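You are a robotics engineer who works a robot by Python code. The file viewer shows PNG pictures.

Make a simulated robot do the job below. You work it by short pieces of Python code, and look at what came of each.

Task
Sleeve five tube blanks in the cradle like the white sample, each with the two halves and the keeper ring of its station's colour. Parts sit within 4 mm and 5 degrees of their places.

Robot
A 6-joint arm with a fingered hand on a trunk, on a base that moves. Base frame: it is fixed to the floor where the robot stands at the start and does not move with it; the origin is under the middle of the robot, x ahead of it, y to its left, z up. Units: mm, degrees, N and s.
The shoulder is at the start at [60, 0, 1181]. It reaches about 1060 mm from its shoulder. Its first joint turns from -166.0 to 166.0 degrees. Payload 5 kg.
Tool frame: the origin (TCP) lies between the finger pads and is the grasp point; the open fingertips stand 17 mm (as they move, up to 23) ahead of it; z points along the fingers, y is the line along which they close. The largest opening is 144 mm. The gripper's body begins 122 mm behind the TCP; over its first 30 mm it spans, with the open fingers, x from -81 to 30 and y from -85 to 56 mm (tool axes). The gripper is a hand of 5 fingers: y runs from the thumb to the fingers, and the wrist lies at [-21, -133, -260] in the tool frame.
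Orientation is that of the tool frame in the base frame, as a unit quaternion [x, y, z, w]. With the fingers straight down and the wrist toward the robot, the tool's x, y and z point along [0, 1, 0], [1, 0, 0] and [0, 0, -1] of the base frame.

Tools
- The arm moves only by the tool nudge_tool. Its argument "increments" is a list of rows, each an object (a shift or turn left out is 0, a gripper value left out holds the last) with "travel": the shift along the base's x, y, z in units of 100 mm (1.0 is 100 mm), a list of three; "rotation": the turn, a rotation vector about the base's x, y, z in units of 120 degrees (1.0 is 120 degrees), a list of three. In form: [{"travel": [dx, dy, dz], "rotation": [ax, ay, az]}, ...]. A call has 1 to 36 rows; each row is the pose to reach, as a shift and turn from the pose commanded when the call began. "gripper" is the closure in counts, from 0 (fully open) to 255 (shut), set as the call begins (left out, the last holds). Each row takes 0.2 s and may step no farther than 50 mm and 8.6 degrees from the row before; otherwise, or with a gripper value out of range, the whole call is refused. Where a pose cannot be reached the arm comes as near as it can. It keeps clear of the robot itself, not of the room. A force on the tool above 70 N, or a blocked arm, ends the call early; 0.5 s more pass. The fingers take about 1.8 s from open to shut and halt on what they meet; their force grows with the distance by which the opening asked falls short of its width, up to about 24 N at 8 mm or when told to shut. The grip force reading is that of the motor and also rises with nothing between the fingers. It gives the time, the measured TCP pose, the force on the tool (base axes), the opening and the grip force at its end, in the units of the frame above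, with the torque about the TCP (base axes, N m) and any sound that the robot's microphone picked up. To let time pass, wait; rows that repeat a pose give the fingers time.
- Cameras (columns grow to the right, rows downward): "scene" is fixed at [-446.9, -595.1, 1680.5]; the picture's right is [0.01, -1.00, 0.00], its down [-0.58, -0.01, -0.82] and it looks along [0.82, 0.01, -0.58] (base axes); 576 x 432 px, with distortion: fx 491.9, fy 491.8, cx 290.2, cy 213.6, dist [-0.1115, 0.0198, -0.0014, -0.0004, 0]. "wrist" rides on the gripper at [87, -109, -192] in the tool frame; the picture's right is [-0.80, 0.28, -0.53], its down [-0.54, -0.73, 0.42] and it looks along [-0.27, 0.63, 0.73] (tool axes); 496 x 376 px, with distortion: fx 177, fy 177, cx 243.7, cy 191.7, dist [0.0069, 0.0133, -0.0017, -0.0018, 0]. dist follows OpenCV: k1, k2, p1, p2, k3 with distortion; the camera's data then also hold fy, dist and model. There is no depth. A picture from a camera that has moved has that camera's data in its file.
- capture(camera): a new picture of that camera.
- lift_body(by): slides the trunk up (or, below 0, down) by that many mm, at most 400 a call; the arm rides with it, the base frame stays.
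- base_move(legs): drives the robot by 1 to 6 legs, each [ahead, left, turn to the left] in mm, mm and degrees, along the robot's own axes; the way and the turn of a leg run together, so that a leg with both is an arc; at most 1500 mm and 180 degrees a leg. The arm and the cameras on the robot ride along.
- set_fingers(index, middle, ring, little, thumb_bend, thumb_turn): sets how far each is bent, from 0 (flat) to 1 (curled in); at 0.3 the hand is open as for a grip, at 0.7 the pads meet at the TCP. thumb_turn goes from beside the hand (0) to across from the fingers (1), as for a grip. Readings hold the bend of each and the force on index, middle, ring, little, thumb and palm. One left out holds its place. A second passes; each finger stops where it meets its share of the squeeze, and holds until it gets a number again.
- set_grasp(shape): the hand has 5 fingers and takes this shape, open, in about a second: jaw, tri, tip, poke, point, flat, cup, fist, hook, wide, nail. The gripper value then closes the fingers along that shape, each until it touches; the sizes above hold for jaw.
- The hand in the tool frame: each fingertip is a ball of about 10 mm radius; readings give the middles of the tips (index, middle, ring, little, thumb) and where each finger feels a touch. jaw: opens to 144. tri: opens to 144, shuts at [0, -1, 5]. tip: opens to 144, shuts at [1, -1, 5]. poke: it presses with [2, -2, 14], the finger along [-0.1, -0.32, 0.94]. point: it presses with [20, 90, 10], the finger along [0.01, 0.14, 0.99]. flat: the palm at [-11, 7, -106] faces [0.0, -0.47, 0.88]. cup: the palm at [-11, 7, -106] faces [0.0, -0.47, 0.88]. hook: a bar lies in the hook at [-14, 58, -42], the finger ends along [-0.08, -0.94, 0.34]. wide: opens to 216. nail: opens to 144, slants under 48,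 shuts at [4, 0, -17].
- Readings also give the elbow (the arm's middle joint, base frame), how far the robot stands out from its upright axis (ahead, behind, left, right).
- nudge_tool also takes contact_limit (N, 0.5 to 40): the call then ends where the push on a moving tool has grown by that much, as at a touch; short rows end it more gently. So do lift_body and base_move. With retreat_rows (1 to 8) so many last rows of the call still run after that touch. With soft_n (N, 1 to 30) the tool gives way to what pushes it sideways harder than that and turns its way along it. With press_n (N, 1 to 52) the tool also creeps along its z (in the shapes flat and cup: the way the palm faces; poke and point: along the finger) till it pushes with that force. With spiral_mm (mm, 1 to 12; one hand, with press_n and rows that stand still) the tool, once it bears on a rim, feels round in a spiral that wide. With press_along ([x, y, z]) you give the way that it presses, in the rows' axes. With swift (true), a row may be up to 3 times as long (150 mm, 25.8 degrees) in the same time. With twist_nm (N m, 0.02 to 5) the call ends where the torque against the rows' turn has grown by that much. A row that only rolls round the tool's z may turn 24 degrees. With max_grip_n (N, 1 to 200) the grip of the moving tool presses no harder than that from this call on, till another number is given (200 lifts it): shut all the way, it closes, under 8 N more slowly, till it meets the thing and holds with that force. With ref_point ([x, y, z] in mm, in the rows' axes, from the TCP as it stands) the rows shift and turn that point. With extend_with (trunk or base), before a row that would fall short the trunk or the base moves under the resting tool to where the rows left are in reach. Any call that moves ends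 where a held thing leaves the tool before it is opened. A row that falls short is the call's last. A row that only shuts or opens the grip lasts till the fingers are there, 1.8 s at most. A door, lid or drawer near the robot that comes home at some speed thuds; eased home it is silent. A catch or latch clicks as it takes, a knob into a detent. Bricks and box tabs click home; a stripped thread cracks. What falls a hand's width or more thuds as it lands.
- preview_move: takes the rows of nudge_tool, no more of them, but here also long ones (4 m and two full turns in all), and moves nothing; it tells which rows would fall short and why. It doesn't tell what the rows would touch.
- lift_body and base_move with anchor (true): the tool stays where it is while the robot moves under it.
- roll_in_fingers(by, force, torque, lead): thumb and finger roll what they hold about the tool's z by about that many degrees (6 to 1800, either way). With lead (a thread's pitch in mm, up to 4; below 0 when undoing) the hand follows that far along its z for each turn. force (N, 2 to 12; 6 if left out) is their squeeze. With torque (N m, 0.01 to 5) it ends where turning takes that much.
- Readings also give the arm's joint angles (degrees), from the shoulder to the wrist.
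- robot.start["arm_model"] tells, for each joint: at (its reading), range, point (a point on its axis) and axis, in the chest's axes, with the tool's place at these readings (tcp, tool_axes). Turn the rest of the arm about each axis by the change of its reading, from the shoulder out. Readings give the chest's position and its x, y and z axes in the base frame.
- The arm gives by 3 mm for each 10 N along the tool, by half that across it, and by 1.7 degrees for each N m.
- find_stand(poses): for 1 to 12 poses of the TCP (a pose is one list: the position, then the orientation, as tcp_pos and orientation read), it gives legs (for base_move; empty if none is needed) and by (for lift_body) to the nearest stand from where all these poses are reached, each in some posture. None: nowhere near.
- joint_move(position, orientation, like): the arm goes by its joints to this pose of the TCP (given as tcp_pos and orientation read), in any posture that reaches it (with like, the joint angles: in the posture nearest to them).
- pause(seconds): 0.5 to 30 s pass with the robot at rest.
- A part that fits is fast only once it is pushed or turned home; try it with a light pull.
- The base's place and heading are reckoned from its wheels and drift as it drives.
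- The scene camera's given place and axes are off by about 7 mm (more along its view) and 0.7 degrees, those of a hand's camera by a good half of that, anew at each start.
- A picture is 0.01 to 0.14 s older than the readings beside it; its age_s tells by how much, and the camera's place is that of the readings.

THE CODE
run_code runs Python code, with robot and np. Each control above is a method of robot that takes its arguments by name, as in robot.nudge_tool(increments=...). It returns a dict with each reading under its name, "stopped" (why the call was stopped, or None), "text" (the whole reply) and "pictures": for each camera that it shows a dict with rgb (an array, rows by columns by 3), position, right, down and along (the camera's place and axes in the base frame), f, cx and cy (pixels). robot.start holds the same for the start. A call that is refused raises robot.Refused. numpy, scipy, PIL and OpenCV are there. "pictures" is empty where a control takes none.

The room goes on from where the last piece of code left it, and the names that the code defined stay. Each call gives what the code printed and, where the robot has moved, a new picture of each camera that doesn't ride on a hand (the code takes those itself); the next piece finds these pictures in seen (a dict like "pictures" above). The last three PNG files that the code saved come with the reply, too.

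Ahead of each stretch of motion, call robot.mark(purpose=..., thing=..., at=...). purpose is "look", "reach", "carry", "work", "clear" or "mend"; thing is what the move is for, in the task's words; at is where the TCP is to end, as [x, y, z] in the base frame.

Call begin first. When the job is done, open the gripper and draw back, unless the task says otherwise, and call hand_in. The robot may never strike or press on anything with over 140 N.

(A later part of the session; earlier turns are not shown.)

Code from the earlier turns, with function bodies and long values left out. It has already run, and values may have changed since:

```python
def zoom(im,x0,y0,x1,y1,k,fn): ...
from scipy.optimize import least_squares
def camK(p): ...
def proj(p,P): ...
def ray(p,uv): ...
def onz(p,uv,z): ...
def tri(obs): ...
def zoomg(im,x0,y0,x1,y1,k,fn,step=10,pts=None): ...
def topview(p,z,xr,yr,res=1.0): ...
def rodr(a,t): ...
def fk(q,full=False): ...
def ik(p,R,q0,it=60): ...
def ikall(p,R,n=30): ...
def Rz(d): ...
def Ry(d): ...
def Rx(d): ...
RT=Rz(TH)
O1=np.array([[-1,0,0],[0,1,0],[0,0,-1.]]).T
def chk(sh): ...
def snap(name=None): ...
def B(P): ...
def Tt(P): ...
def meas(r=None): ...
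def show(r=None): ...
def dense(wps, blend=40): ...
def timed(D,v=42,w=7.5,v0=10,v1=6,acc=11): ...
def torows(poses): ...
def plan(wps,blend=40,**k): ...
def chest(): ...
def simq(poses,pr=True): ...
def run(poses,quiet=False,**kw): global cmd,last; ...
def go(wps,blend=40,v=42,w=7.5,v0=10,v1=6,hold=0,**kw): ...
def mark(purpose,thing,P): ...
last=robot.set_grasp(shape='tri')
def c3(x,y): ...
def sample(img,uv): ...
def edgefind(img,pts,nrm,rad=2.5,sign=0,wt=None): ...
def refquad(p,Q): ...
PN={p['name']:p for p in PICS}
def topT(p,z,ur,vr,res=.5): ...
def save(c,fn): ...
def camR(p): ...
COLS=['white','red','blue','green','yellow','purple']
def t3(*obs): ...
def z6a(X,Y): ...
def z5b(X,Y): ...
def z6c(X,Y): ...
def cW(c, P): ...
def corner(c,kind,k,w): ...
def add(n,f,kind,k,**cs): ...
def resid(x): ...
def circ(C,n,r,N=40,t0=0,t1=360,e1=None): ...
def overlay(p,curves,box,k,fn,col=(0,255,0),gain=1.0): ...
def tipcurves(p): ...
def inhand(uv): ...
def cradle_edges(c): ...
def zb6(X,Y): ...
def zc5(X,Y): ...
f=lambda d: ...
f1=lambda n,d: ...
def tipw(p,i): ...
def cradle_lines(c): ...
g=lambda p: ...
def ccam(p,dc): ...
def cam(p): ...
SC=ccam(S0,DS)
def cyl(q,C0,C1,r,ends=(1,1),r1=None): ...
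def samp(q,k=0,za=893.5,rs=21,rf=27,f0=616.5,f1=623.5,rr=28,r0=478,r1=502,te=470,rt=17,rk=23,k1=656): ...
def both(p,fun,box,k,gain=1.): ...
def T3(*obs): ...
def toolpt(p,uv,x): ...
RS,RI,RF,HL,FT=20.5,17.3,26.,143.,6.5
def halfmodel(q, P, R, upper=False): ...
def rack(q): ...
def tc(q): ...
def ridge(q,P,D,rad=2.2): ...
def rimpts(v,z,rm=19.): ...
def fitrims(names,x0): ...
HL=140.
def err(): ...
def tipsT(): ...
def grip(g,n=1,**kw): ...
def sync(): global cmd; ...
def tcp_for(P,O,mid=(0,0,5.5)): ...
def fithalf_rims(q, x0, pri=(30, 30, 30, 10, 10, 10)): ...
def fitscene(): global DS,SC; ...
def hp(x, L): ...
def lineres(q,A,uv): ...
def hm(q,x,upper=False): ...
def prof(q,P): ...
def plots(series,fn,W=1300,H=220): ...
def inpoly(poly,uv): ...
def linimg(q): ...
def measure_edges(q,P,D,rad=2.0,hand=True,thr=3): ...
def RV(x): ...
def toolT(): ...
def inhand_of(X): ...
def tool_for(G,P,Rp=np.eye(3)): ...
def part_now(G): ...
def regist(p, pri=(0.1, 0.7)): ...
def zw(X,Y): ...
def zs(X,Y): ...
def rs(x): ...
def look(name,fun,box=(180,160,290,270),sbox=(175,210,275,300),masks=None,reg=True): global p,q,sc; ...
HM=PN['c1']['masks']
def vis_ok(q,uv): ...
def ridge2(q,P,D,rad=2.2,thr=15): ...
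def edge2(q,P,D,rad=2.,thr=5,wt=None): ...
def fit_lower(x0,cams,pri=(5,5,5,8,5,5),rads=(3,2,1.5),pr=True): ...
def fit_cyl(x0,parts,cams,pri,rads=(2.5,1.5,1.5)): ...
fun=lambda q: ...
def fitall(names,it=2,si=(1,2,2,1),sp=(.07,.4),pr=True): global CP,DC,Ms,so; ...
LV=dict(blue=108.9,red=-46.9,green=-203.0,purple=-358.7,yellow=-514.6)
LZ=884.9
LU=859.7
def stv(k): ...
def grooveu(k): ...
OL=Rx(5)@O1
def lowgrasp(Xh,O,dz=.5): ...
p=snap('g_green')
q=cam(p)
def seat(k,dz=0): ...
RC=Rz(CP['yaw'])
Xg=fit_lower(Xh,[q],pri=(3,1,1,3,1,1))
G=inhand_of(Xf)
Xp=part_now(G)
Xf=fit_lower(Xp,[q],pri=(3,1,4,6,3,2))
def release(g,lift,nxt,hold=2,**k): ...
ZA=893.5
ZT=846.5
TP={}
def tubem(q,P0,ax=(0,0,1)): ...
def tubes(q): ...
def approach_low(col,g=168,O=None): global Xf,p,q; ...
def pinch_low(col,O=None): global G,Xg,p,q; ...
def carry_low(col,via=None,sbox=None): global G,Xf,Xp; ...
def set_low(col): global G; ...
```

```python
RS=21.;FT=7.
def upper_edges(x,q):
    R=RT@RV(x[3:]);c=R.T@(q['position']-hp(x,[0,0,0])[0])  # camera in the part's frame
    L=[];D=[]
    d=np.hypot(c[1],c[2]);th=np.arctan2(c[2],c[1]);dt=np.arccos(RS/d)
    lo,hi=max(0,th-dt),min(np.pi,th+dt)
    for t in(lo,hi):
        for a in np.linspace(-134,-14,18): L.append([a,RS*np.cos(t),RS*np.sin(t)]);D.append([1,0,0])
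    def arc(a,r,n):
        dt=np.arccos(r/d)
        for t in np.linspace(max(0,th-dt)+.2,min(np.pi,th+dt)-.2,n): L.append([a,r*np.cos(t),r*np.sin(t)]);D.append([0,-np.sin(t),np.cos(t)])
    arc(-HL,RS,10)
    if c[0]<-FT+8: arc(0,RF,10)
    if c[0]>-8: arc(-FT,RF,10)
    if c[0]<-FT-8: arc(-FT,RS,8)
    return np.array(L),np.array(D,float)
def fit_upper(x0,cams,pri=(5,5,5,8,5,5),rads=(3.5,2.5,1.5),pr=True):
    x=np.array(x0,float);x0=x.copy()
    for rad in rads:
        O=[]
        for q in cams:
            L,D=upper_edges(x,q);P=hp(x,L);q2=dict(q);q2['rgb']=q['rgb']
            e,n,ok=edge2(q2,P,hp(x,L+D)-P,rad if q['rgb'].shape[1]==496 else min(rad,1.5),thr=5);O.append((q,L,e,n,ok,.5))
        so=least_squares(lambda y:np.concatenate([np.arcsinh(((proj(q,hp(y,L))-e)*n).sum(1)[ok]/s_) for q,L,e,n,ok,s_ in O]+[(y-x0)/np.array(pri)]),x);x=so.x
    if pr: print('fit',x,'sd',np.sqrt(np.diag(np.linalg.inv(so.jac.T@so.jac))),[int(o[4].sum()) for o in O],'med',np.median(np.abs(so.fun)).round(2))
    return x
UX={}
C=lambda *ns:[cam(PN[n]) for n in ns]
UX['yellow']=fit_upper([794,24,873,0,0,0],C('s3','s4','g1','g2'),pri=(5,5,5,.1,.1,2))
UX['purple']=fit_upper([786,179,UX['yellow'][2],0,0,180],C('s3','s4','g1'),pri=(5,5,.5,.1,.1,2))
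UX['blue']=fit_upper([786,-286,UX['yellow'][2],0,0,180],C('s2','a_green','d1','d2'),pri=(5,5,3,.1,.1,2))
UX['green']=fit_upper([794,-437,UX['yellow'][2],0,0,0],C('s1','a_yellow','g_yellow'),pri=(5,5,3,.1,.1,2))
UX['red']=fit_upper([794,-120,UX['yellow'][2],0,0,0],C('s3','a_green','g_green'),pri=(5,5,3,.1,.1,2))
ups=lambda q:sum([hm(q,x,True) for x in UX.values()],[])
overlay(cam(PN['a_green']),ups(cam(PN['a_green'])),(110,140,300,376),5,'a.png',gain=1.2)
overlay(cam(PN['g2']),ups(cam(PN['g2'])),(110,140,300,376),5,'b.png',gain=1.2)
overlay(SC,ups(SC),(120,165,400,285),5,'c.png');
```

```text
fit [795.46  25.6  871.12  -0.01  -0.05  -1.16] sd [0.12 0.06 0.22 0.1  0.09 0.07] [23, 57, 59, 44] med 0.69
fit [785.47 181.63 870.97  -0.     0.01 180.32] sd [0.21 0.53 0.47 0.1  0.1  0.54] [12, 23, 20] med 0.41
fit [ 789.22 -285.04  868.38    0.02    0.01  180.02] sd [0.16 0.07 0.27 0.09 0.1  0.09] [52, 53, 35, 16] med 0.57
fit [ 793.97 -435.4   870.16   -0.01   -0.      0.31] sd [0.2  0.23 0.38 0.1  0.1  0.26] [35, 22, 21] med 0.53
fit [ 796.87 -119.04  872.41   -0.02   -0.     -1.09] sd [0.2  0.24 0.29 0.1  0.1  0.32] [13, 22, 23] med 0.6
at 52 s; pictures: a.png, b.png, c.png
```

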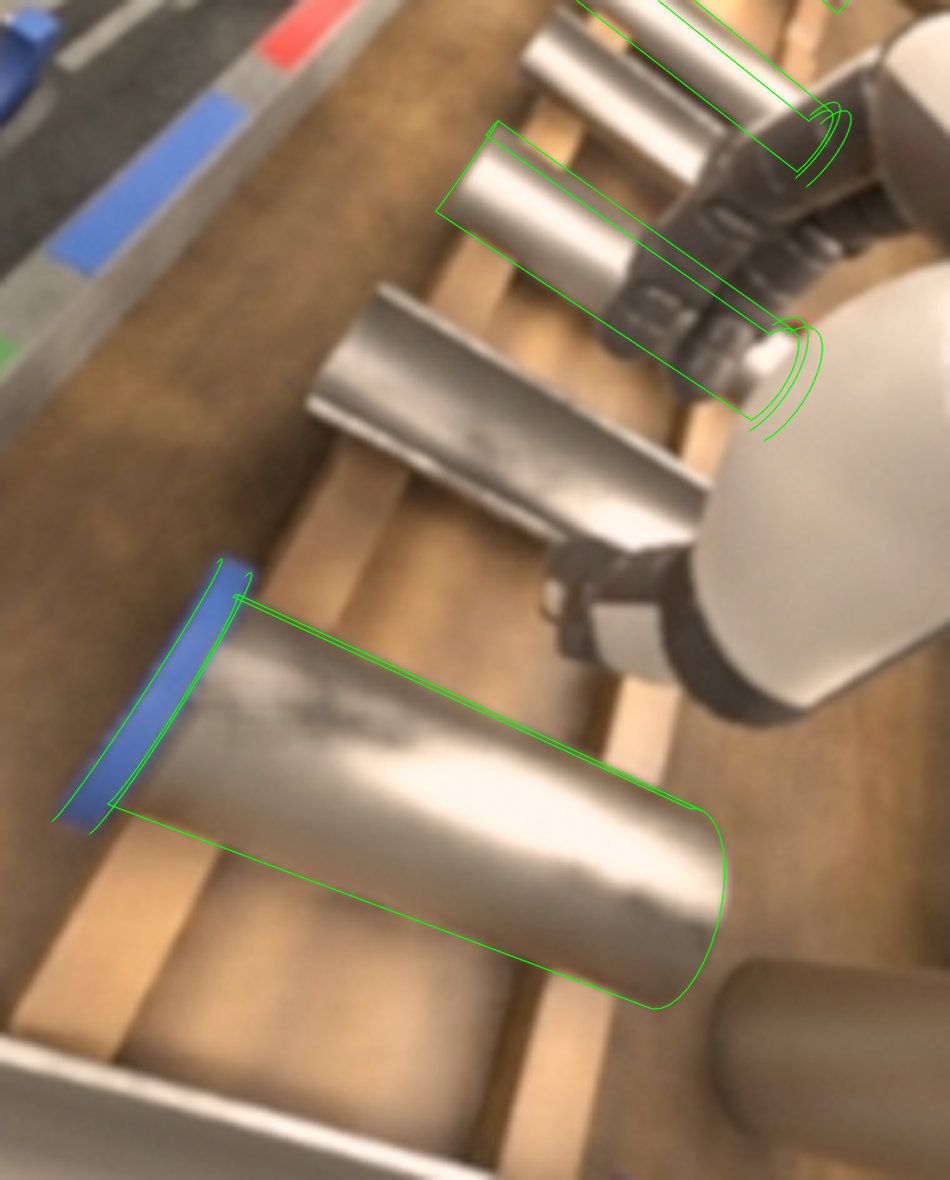

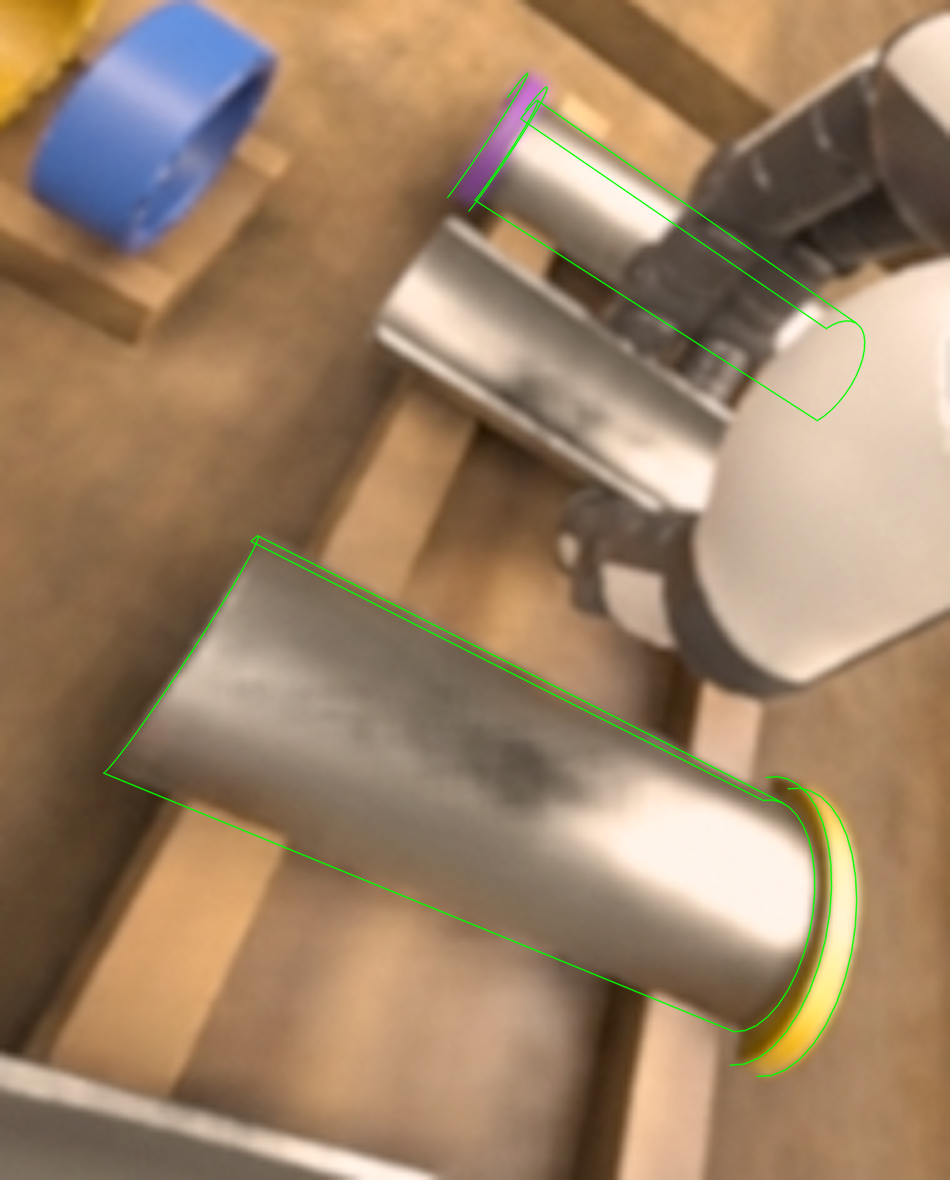

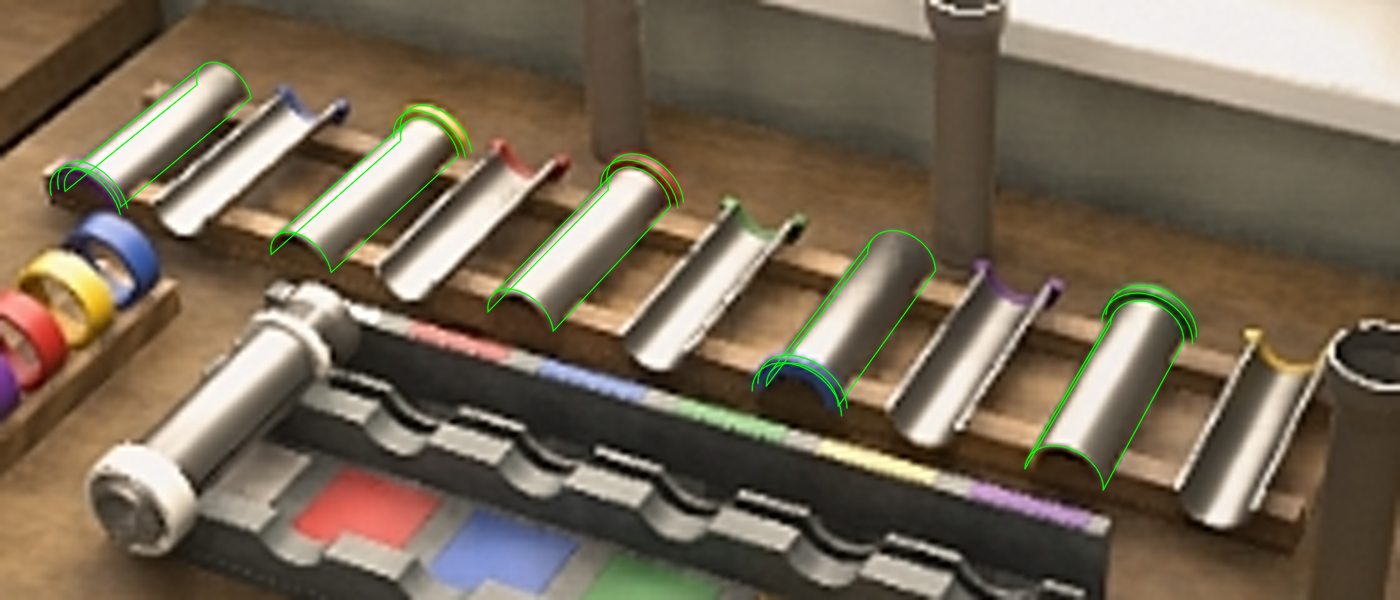

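```python
OL=Rx(6)@O1
def approach_low(col,prev=None,O=None):
    global p,q,Xf
    O=OL if O is None else O
    Xh=np.array([LU-66,LV[col],LZ,0,0,0]);Pg=lowgrasp(Xh,O)
    if prev:
        P_,R_=toolT();mark('clear',prev,P_+[0,0,45]);release(170,45,[(P_+[25,0,56],O)][:0] ) if False else None
    mark('reach',col+' lower half',Pg)
    release(170,52,[(Pg+[-40,0,60],O,45),(Pg+[0,0,30],O)])
    p=snap('a_'+col);PN['a_'+col]=p;q=cam(p)
    Xf=fit_lower(Xh,[q],pri=(3,3,.7,3,.3,1))
    overlay(q,hm(q,Xf)+tipcurves(q)+tubes(q),(60,100,330,376),4,'a.png',gain=1.2)
GA=68.
approach_low('purple');print(last['fingertips'])
if np.abs(Xf[:3]-[LU-66,LV['purple'],LZ]).max()<3.5: pinch_low('purple')
```

```text
t 56.3 stop None tcpT [ 792.88 -360.04  915.2 ] cmdT [ 791.7  -358.75  915.4 ] rot err [-0.09  0.27  0.2 ] F [ 0.51 -0.43  0.8 ] M [-0.   -0.02 -0.02] w 46.9 g 0.1 ff [0.0, 0.0, 0.0, 0.1, 0.0, 0.1] q [  46.    50.6   76.2 -112.7  -91.8   76.6] chest z 1181.2
    ["joints allow a turn about the tool's z of: [100.0, -120.0]"]
fit [ 793.58 -357.93  884.96    1.79    0.03   -0.25] sd [0.32 0.47 0.7  0.77 0.3  0.34] [28, 8] med 0.21
[[11.8, 34.0, 6.0], [-11.7, 33.8, 5.9], [-35.7, -9.4, -79.4], [-50.8, -11.6, -88.5], [-1.4, -35.4, 3.8]]
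t 57.9 stop None tcpT [ 791.08 -356.13  883.6 ] cmdT [ 790.41 -356.69  885.65] rot err [-0.06  0.16  0.19] F [0.27 0.88 0.  ] M [-0.03  0.01  0.  ] w 46.9 g 0.0 ff [0.1, 0.1, 0.0, 0.0, 0.1, 0.1] q [  45.9   53.    76.5 -113.3  -88.9   73.7] chest z 1181.2
    ["joints allow a turn about the tool's z of: [100.0, -120.0]"]
t 59.2 stop None tcpT [ 790.66 -356.42  883.4 ] cmdT [ 790.41 -356.69  885.65] rot err [-0.26  0.    0.18] F [ 0.14  1.69 -0.3 ] M [-0.   -0.04  0.01] w 34.7 g 4.1 ff [2.1, 2.8, 0.1, 0.0, 3.2, 0.0] q [  45.9   53.    76.7 -113.3  -88.8   73.6] chest z 1181.1
    ['mean force: [0.45, 0.92, -0.03]', 'touch: [[11.6, 18.5, 3.2], [-13.3, 19.4, 2.8], -, -, [-0.3, -20.0, 0.7]]', "joints allow a turn about the tool's z of: [100.0, -120.0]"]
fit [ 792.66 -358.98  884.64    1.33    0.08   -0.18] sd [0.4  0.85 1.14 1.05 0.87 0.59] [20, 7] med 0.31
G [-1.99 -2.42 -1.49]
at 59 s; pictures: scene, a.png, b.png
```

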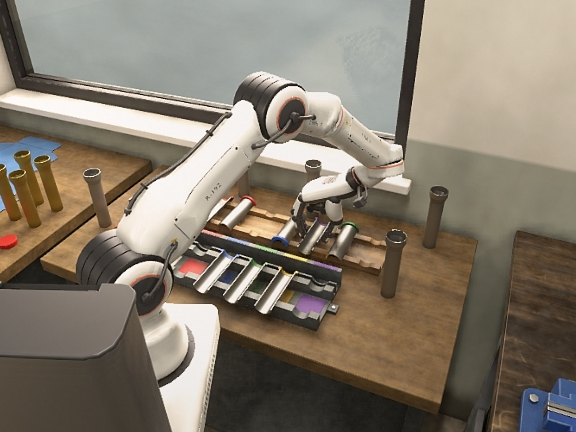

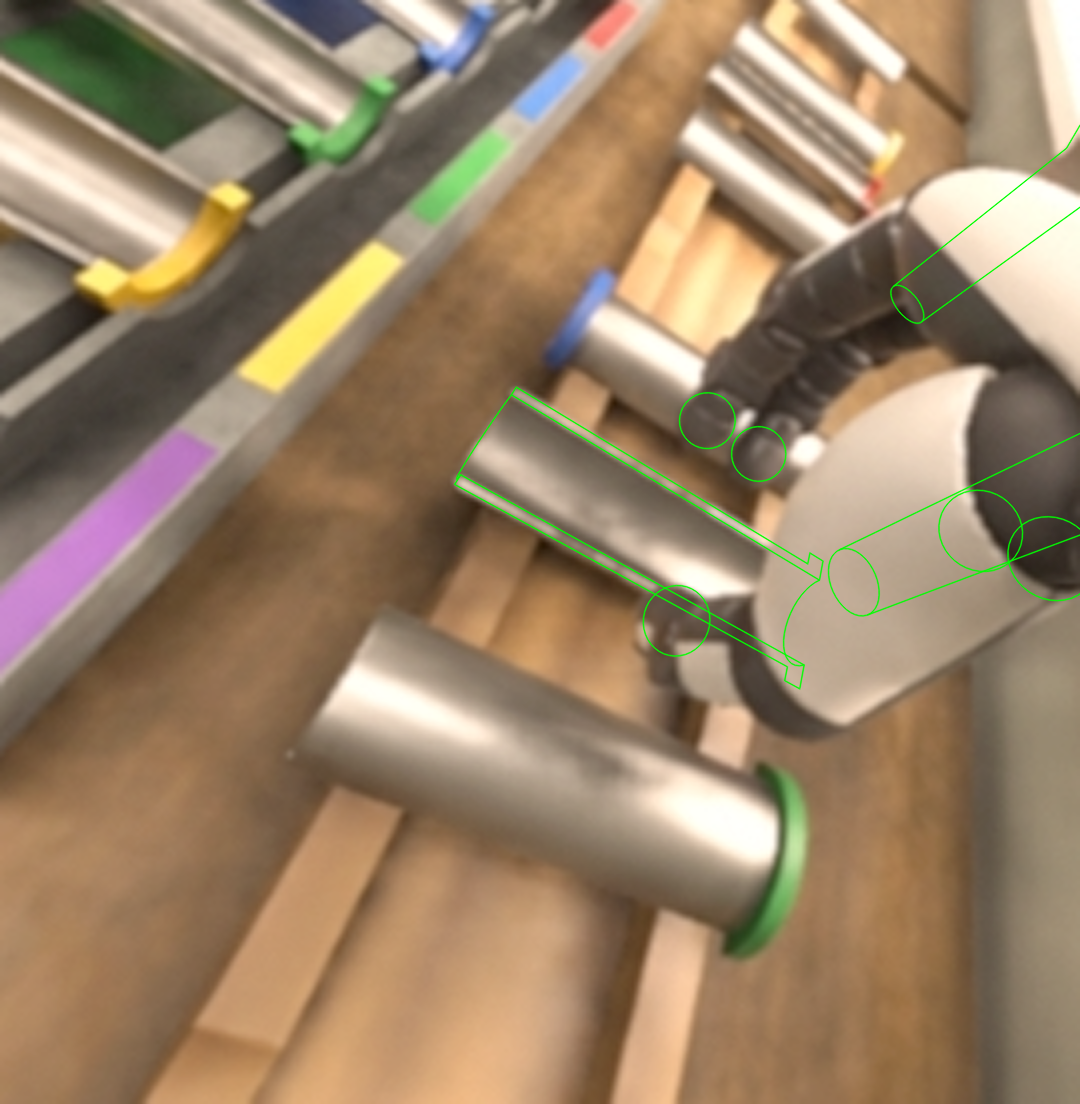

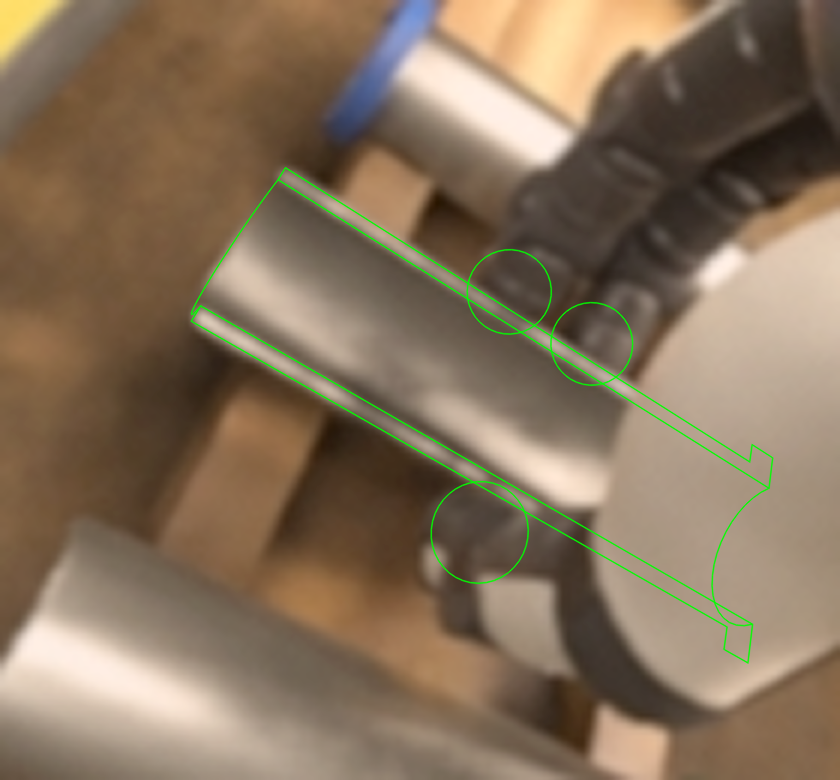

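```python
if carry_low('purple'):
    set_low('purple')
    look('f_purple',lambda q:hm(q,np.r_[seat(5),0,0,0]),box=(160,160,290,290),sbox=(255,235,355,335),masks=HM)
    fit_lower(np.r_[seat(5),0,0,0],[q],pri=(3,1,3,6,2,1.5))
```

```text
t 62.5 stop None tcpT [ 552.33 -436.31  908.8 ] cmdT [ 553.7  -435.96  906.19] rot err [ 0.11  0.29 -0.02] F [-0.03 -0.45 -2.9 ] M [-0.02  0.02 -0.05] w 33.2 g 5.5 ff [1.9, 2.8, 0.0, 0.0, 4.8, 0.0] q [  65.    30.2  114.1 -124.7  -82.4   51.5] chest z 1180.4
    ['touch: [[11.4, 18.5, 2.6], [-12.0, 18.2, 3.6], -, -, [0.4, -20.9, 2.0]]', "joints allow a turn about the tool's z of: [80.0, -90.0]"]
expected [ 554.33 -438.84  910.09    0.11    0.3    -0.15]
regist e_purple 67 [ 0.03 -0.11  0.   -0.28  0.11  0.18] shiftT [-0.11 -0.02 -0.33]
fit [ 554.14 -439.1   908.46    1.56    0.95   -1.86] sd [0.62 1.03 1.65 1.27 1.97 1.17] [20, 7] med 0.11
t 63.7 stop None tcpT [ 555.53 -435.91  890.4 ] cmdT [ 553.81 -435.74  891.23] rot err [-0.2  -0.19 -0.02] F [ 0.24  0.21 -1.1 ] M [ 0.02 -0.02  0.  ] w 31.9 g 5.1 ff [1.8, 2.3, 0.0, 0.0, 4.5, 0.0] q [  64.1   31.2  114.8 -126.3  -78.5   48. ] chest z 1180.5
    ['touch: [[13.8, 18.2, 1.8], [-11.5, 17.4, 1.4], -, -, [0.5, -20.2, 0.4]]', "joints allow a turn about the tool's z of: [80.0, -80.0]"]
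part [ 557.43 -438.65  890.18   -0.2    -0.19   -0.14] seat [ 555.7  -438.48  893.5 ]
regist f_purple 73 [ 0.11 -0.11 -0.01 -0.23  0.13  0.04] shiftT [-0.09 -0.13 -0.22]
fit [ 555.84 -438.23  895.12   -0.62    0.07   -0.3 ] sd [0.51 1.02 1.69 1.18 1.51 0.88] [20, 7] med 0.18
at 64 s; pictures: scene, a.png, b.png
```

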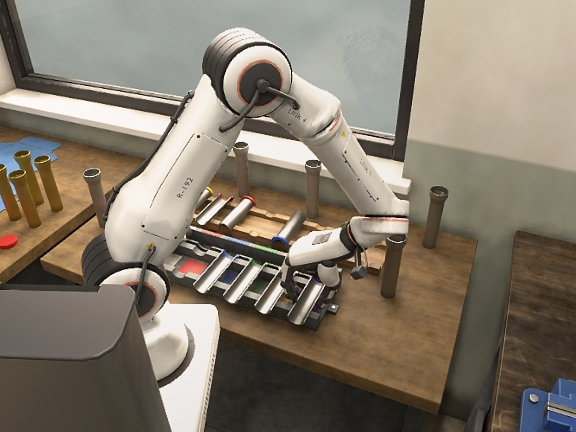

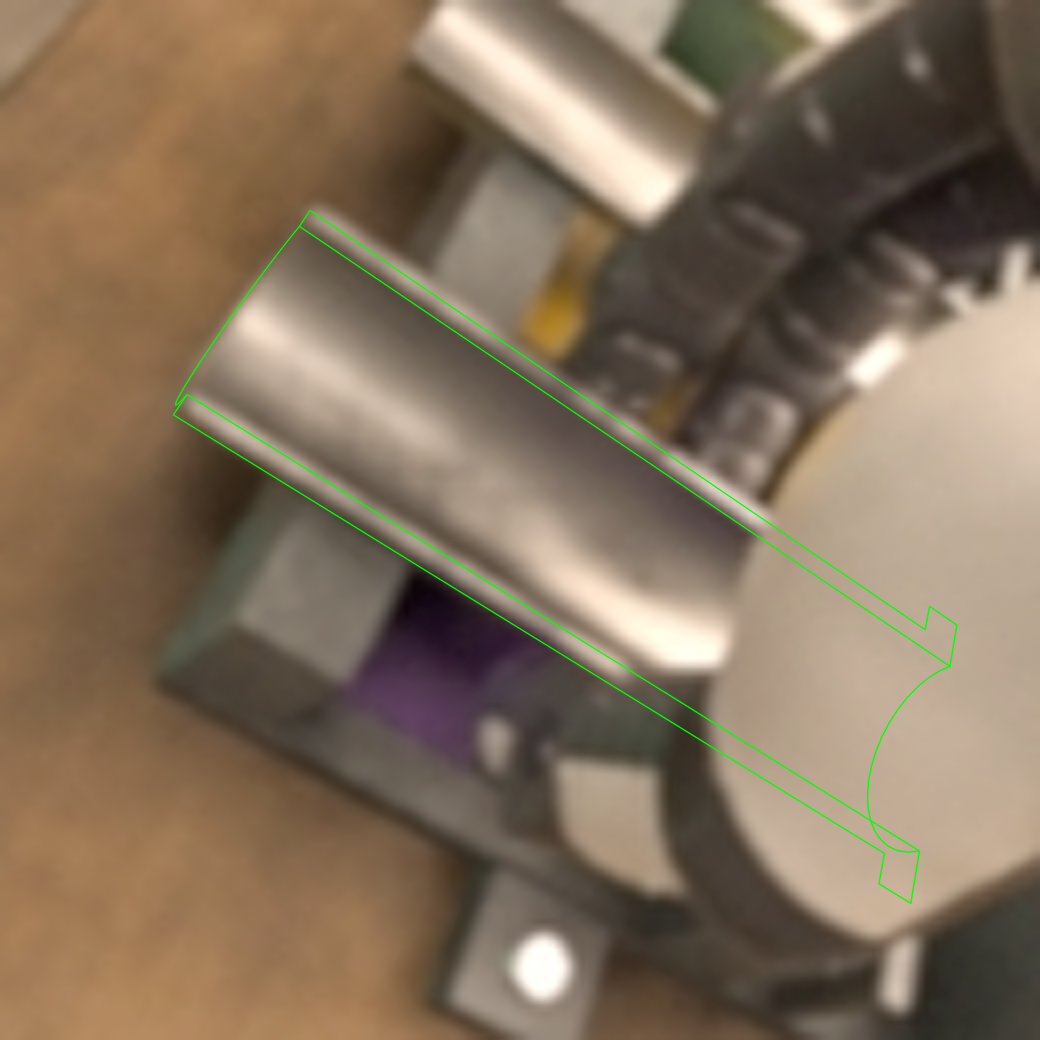

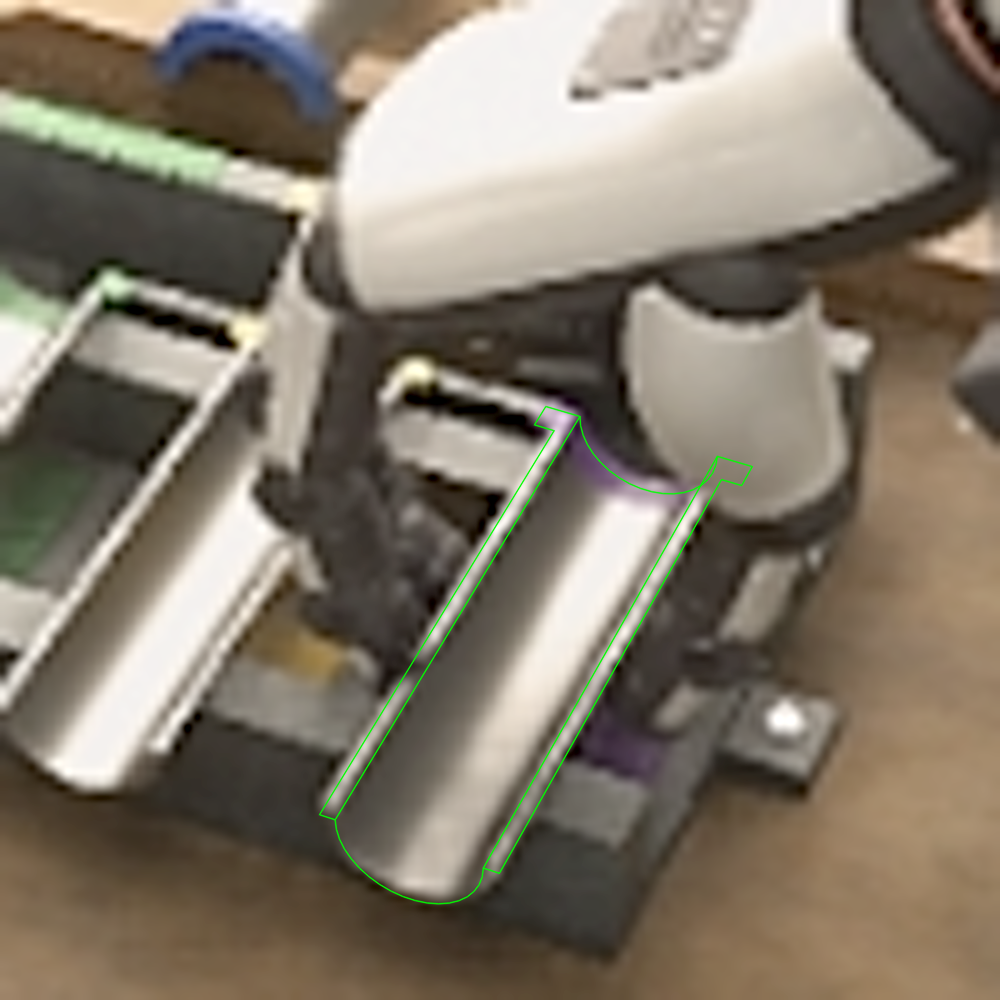

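```python
GA=64.
approach_low('red')
if np.abs(Xf[:3]-[LU-66,LV['red'],LZ]).max()<3.5: pinch_low('red')
```

```text
t 69.1 stop None tcpT [794.92 -46.24 913.4 ] cmdT [795.7  -46.95 915.4 ] rot err [0.3  0.12 0.08] F [-0.38  0.38 -0.1 ] M [ 0.02 -0.01 -0.01] w 48.7 g 0.1 ff [0.0, 0.0, 0.1, 0.0, 0.0, 0.0] q [  17.7   44.4   87.9 -107.4  -67.2   79.4] chest z 1179.8
    ["joints allow a turn about the tool's z of: [70.0, -150.0]"]
fit [793.7  -46.09 884.95   0.99   0.03  -0.26] sd [0.31 0.46 0.7  0.73 0.3  0.33] [29, 8] med 0.21
t 71.4 stop None tcpT [794.49 -47.52 886.2 ] cmdT [796.48 -46.85 887.44] rot err [0.16 0.21 0.08] F [-0.47  1.1   0.2 ] M [ 0.01 -0.03 -0.02] w 48.7 g 0.2 ff [0.0, 0.0, 0.0, 0.0, 0.1, 0.0] q [  17.7   47.2   87.5 -106.7  -65.6   76.5] chest z 1179.8
    ["joints allow a turn about the tool's z of: [70.0, -150.0]"]
t 72.5 stop None tcpT [796.04 -46.31 886.8 ] cmdT [796.48 -46.85 887.44] rot err [0.16 0.21 0.08] F [-0.84  2.47  0.1 ] M [-0.02 -0.04 -0.02] w 37.1 g 3.9 ff [2.3, 3.0, 0.1, 0.1, 2.6, 0.0] q [  17.7   47.3   87.4 -106.7  -65.6   76.5] chest z 1179.7
    ['mean force: [0.51, 0.88, 0.38]', 'touch: [[11.7, 20.3, 2.9], [-11.7, 20.1, 2.5], -, -, [0.0, -20.0, 0.9]]', "joints allow a turn about the tool's z of: [70.0, -150.0]"]
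fit [792.64 -47.06 884.56   0.11   0.01  -0.25] sd [0.41 0.87 1.22 0.92 0.86 0.58] [22, 8] med 0.25
G [ 3.39 -0.98  2.16]
at 73 s; pictures: scene, a.png, b.png
```

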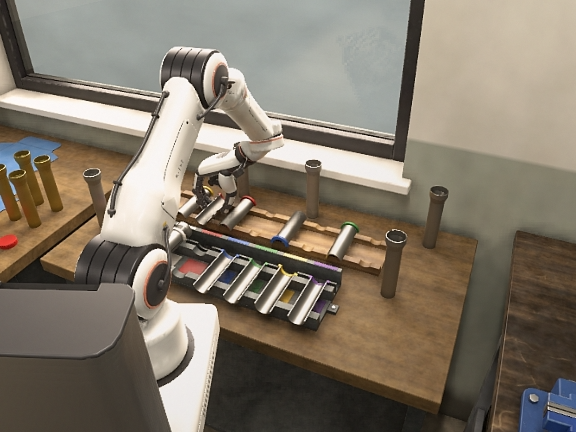

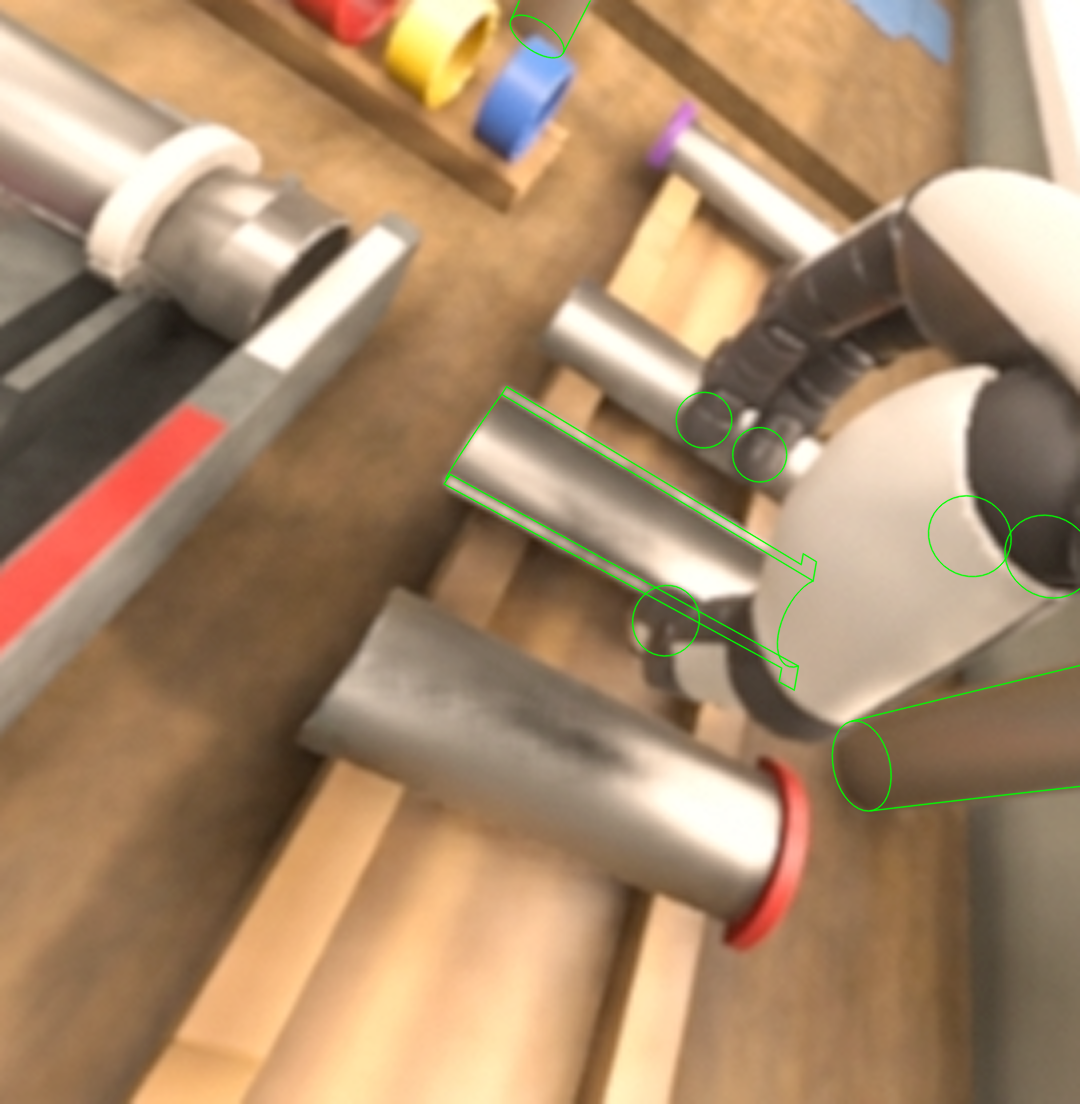

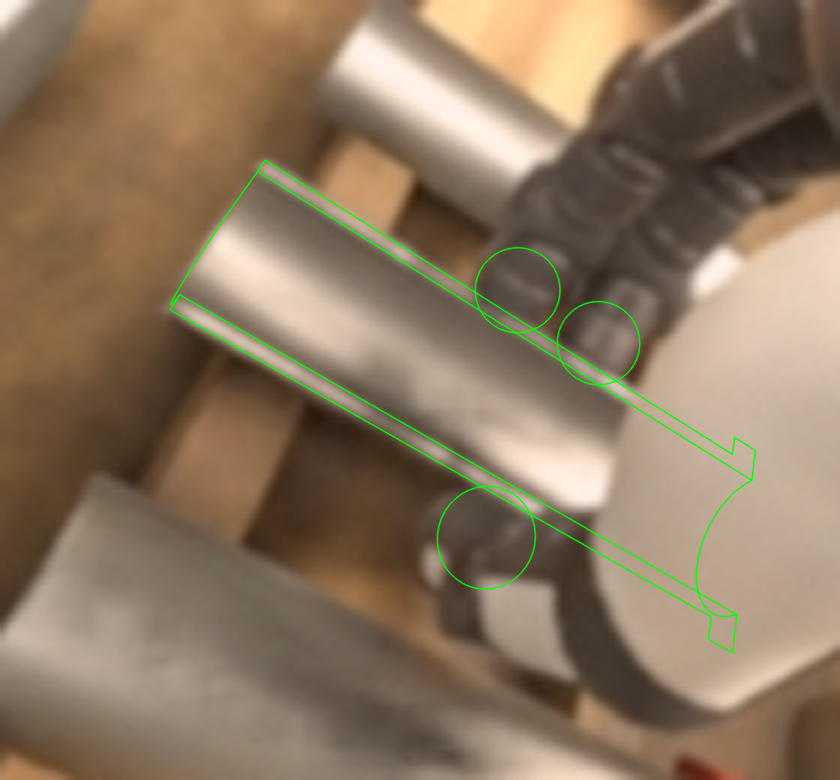

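```python
if carry_low('red',[[720,-108,953]]):
    set_low('red')
    look('f_red',lambda q:hm(q,np.r_[seat(1),0,0,0]),box=(160,140,300,290),sbox=(140,200,240,300),masks=HM)
    fit_lower(np.r_[seat(1),0,0,0],[q],pri=(3,1,3,6,2,1.5))
```

```text
t 75.4 stop None tcpT [ 559.31 -118.32  910.7 ] cmdT [ 559.81 -117.67  909.74] rot err [ 0.11  0.01 -0.13] F [-0.03  0.32 -2.3 ] M [0.   0.   0.01] w 35.9 g 5.1 ff [1.9, 2.4, 0.1, 0.1, 4.4, 0.0] q [  25.1   18.4  135.  -101.1  -58.6   51.4] chest z 1181.2
    ['touch: [[12.5, 19.0, 2.6], [-11.6, 18.7, 3.6], -, -, [-0.2, -21.2, 1.7]]', "joints allow a turn about the tool's z of: [30.0, -140.0]"]
expected [ 555.91 -119.06  908.46    0.11    0.01   -0.25]
regist e_red 76 [ 0.08 -0.06 -0.14 -0.29 -0.03 -0.13] shiftT [-0.28 -0.14 -0.07]
fit [ 556.96 -119.26  907.35    1.7    -0.06   -0.56] sd [0.59 0.97 1.48 1.08 1.5  0.91] [22, 8] med 0.21
t 77.0 stop stopped in row 3: the force on the tool changed by as much as was asked; the commanded pose now lies on the row's line, as far along as the tool got tcpT [ 560.44 -116.63  893.3 ] cmdT [ 560.44 -116.63  893.3 ] rot err [0. 0. 0.] F [ 0.58  1.45 -0.6 ] M [0.05 0.02 0.02] w 35.8 g 5.8 ff [2.3, 2.6, 0.0, 0.0, 3.8, 0.1] q [  23.7   20.3  134.8 -101.5  -55.5   49.6] chest z 1181.2
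    ['touch: [[12.4, 20.1, 4.0], [-11.6, 18.7, 3.0], -, -, [0.0, -20.5, 1.6]]', "joints allow a turn about the tool's z of: [30.0, -130.0]", "stopped in row 3: the force on the tool changed by as much as was asked; the commanded pose now lies on the row's line, as far along as the tool got"]
part [ 558.12 -117.7   889.97   -0.     -0.33    0.04] seat [ 556.41 -118.43  893.5 ]
regist f_red 72 [ 0.2   0.04 -0.11 -0.9  -0.69  0.06] shiftT [-1.07  0.3  -0.22]
fit [ 556.98 -118.49  893.01   -1.27   -0.19   -0.28] sd [0.59 0.9  1.44 1.06 1.52 0.92] [20, 7] med 0.16
at 77 s; pictures: scene, a.png, b.png
```

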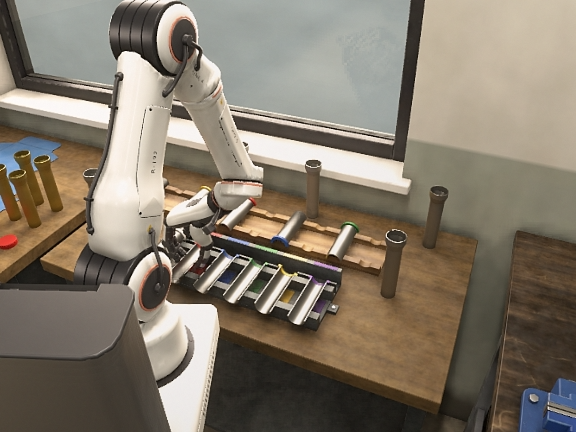

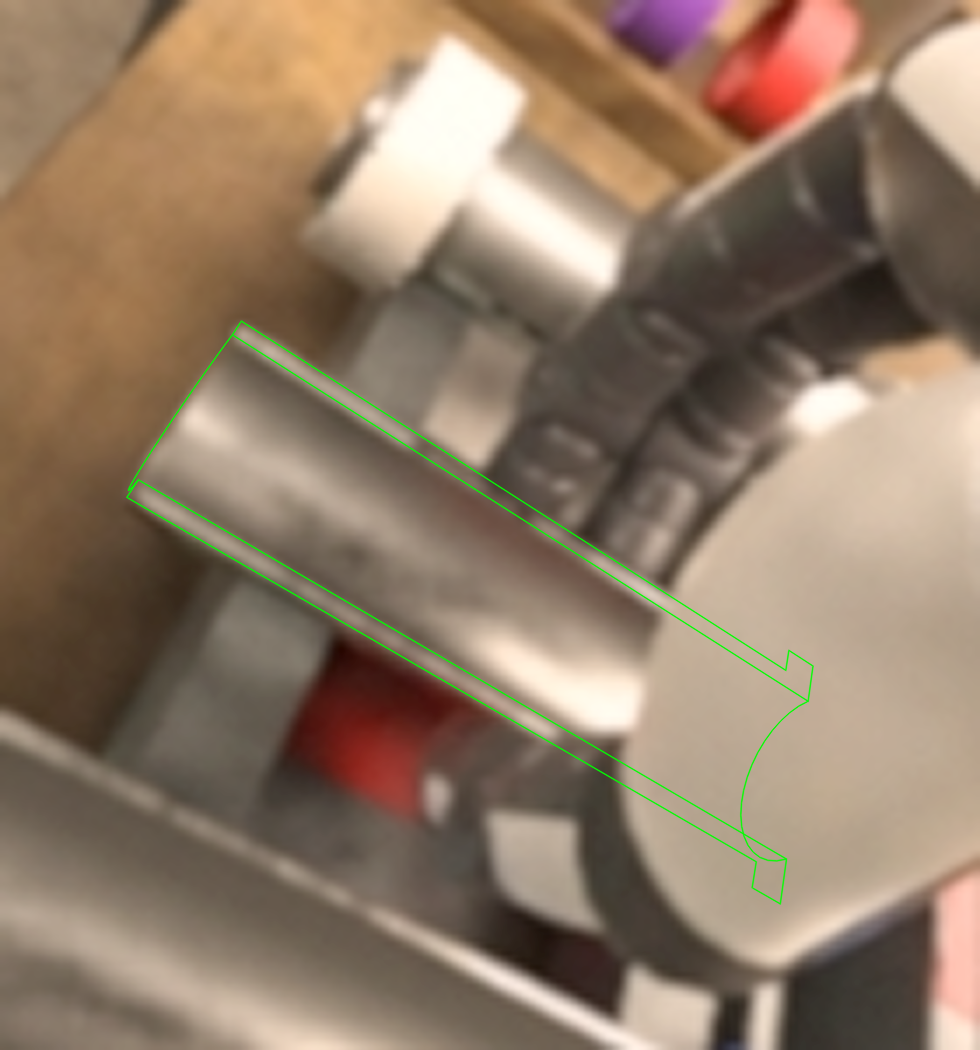

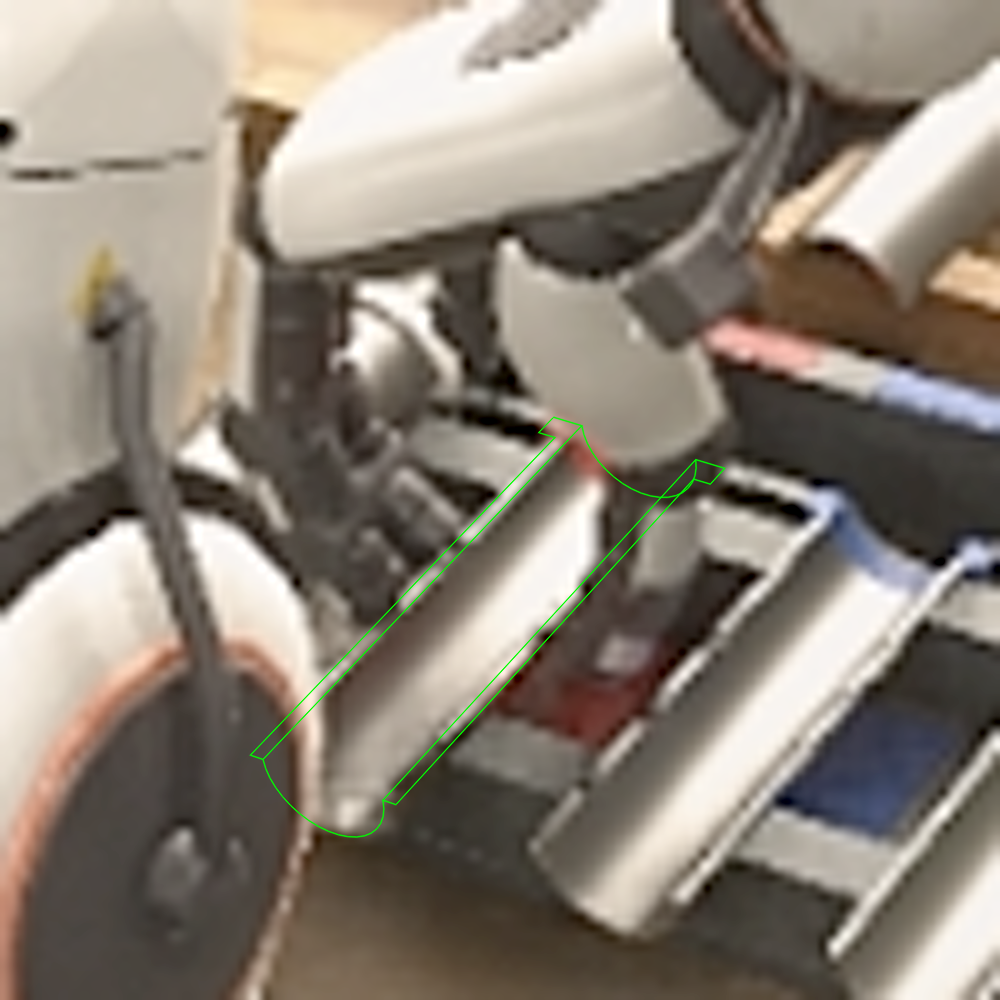

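```python
TD=dict(TL=177.,rt=16.5,rk=23.,hs=18.,hf=32.)
def tube_edges(P0,ax,q,d=TD,top=True,bot=True):
    P0=np.array(P0,float);ax=np.array(ax,float)/np.linalg.norm(ax);c=Tt(q['position'])-P0;ch=c@ax;w=c-ax*ch;dd=np.linalg.norm(w);w/=dd;t=np.cross(ax,w);L=[];D=[]
    for sg in(1,-1):
        for r,hs in((d['rt'],np.linspace(6,d['TL']-d['hf']-8,16)),(d['rk'],np.linspace(d['TL']-d['hs']+4,d['TL']-4,3))):
            n=w*(r/dd)+sg*t*np.sqrt(1-(r/dd)**2)
            for h in hs: L.append(P0+ax*h+r*n);D.append(ax)
    def arc(h,r,far):
        for a in np.linspace(-1.0,1.0,7):
            n=(-w if far else w)*np.cos(a)+t*np.sin(a);L.append(P0+ax*h+r*n);D.append(np.cross(ax,n))
    if bot: arc(0,d['rt'],ch<0)
    if top: arc(d['TL'],d['rk'],ch>d['TL'])
    return np.array(L)@RT.T,np.array(D)@RT.T
def fit_standing(sets,free=False,rads=(3,2,1.5)):
    global TD,ZT
    names=list(sets);dk=['TL','rt','rk']
    x=np.r_[np.ravel([TP[k] for k in names]),ZT,[TD[k] for k in dk]];x0=x.copy();n=2*len(names)
    def un(y): d=dict(TD);d.update(zip(dk,y[n+1:]));return d
    for rad in rads:
        O=[]
        for i,k in enumerate(names):
            for q in sets[k]:
                P,D=tube_edges([*x[2*i:2*i+2],x[n]],[0,0,1],q,un(x));e,nn,ok=edge2(q,P,D,rad if q['rgb'].shape[1]==496 else 1.5,thr=4);O.append((i,q,e,nn,ok))
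        so=least_squares(lambda y:np.concatenate([np.arcsinh(((proj(q,tube_edges([*y[2*i:2*i+2],y[n]],[0,0,1],q,un(y))[0])-e)*nn).sum(1)[ok]/.6) for i,q,e,nn,ok in O]+[(y-x0)/np.r_[[5]*n,[2 if free else .02]*4]]),x);x=so.x
    sd=np.sqrt(np.diag(np.linalg.inv(so.jac.T@so.jac)))
    for i,k in enumerate(names): TP[k]=x[2*i:2*i+2];print(k,TP[k],sd[2*i:2*i+2],[int(o[4].sum()) for o in O if o[0]==i])
    if free: ZT=float(x[n]);TD=un(x);print(ZT,TD,sd[n:])
fit_standing({'t1':C('s2','s3','s4','g1','g2')+[SC],'t2':C('s3','a_red','g_red','after base')+[SC],'t3':C('s2','a_green','g_green','after base')+[SC],'t4':C('a_yellow','g_yellow','after base')+[SC],'t5':C('a_yellow','g_yellow','after base')+[SC]},free=True)
TL,RT_,RK=TD['TL'],TD['rt'],TD['rk']
print('brass',Tt(onz(SC,(56,208),880)),Tt(onz(SC,(35,224),880)),T3(('s3',c3(607,222)),('s4',c3(622,268))))
print('sill R end',T3(('after base',(291,116)),('S',zc5(840,235))),'table back',Tt(onz(SC,(477,240),ZT)),Tt(onz(SC,(162,164.5),ZT)))
overlay(cam(PN['a_yellow']),tubes(cam(PN['a_yellow'])),(0,0,496,376),2,'a.png');overlay(cam(PN['s4']),tubes(cam(PN['s4'])),(120,0,260,160),6,'b.png');
```

```text
t1 [629.1  230.01] [0.1  0.25] [44, 50, 38, 40, 39, 48]
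t2 [925.66 -68.27] [0.41 0.17] [20, 18, 16, 38, 51]
t3 [ 911.32 -303.27] [0.38 0.12] [10, 26, 21, 43, 49]
t4 [ 909.29 -645.48] [0.57 0.18] [5, 6, 25, 52]
t5 [ 683.44 -591.08] [0.08 0.11] [34, 41, 45, 49]
848.7870914160995 {'TL': np.float64(174.04055842114994), 'rt': np.float64(17.76635857520107), 'rk': np.float64(22.8790133621337), 'hs': 18.0, 'hf': 32.0} [0.3  0.31 0.05 0.09]
brass [600.32 389.48 880.  ] [514.4  385.01 880.  ] (array([ 813.8 , -599.97, 1455.81]), [array([-8.6,  2.4]), array([ 7.4, -2.2])])
sill R end (array([ 969.84, -560.94,  977.02]), [array([-0.6, -0.6]), array([1.5, 0.2])]) table back [ 982.27 -766.92  848.79] [985.47 288.3  848.79]
at 77 s; pictures: a.png, b.png
```

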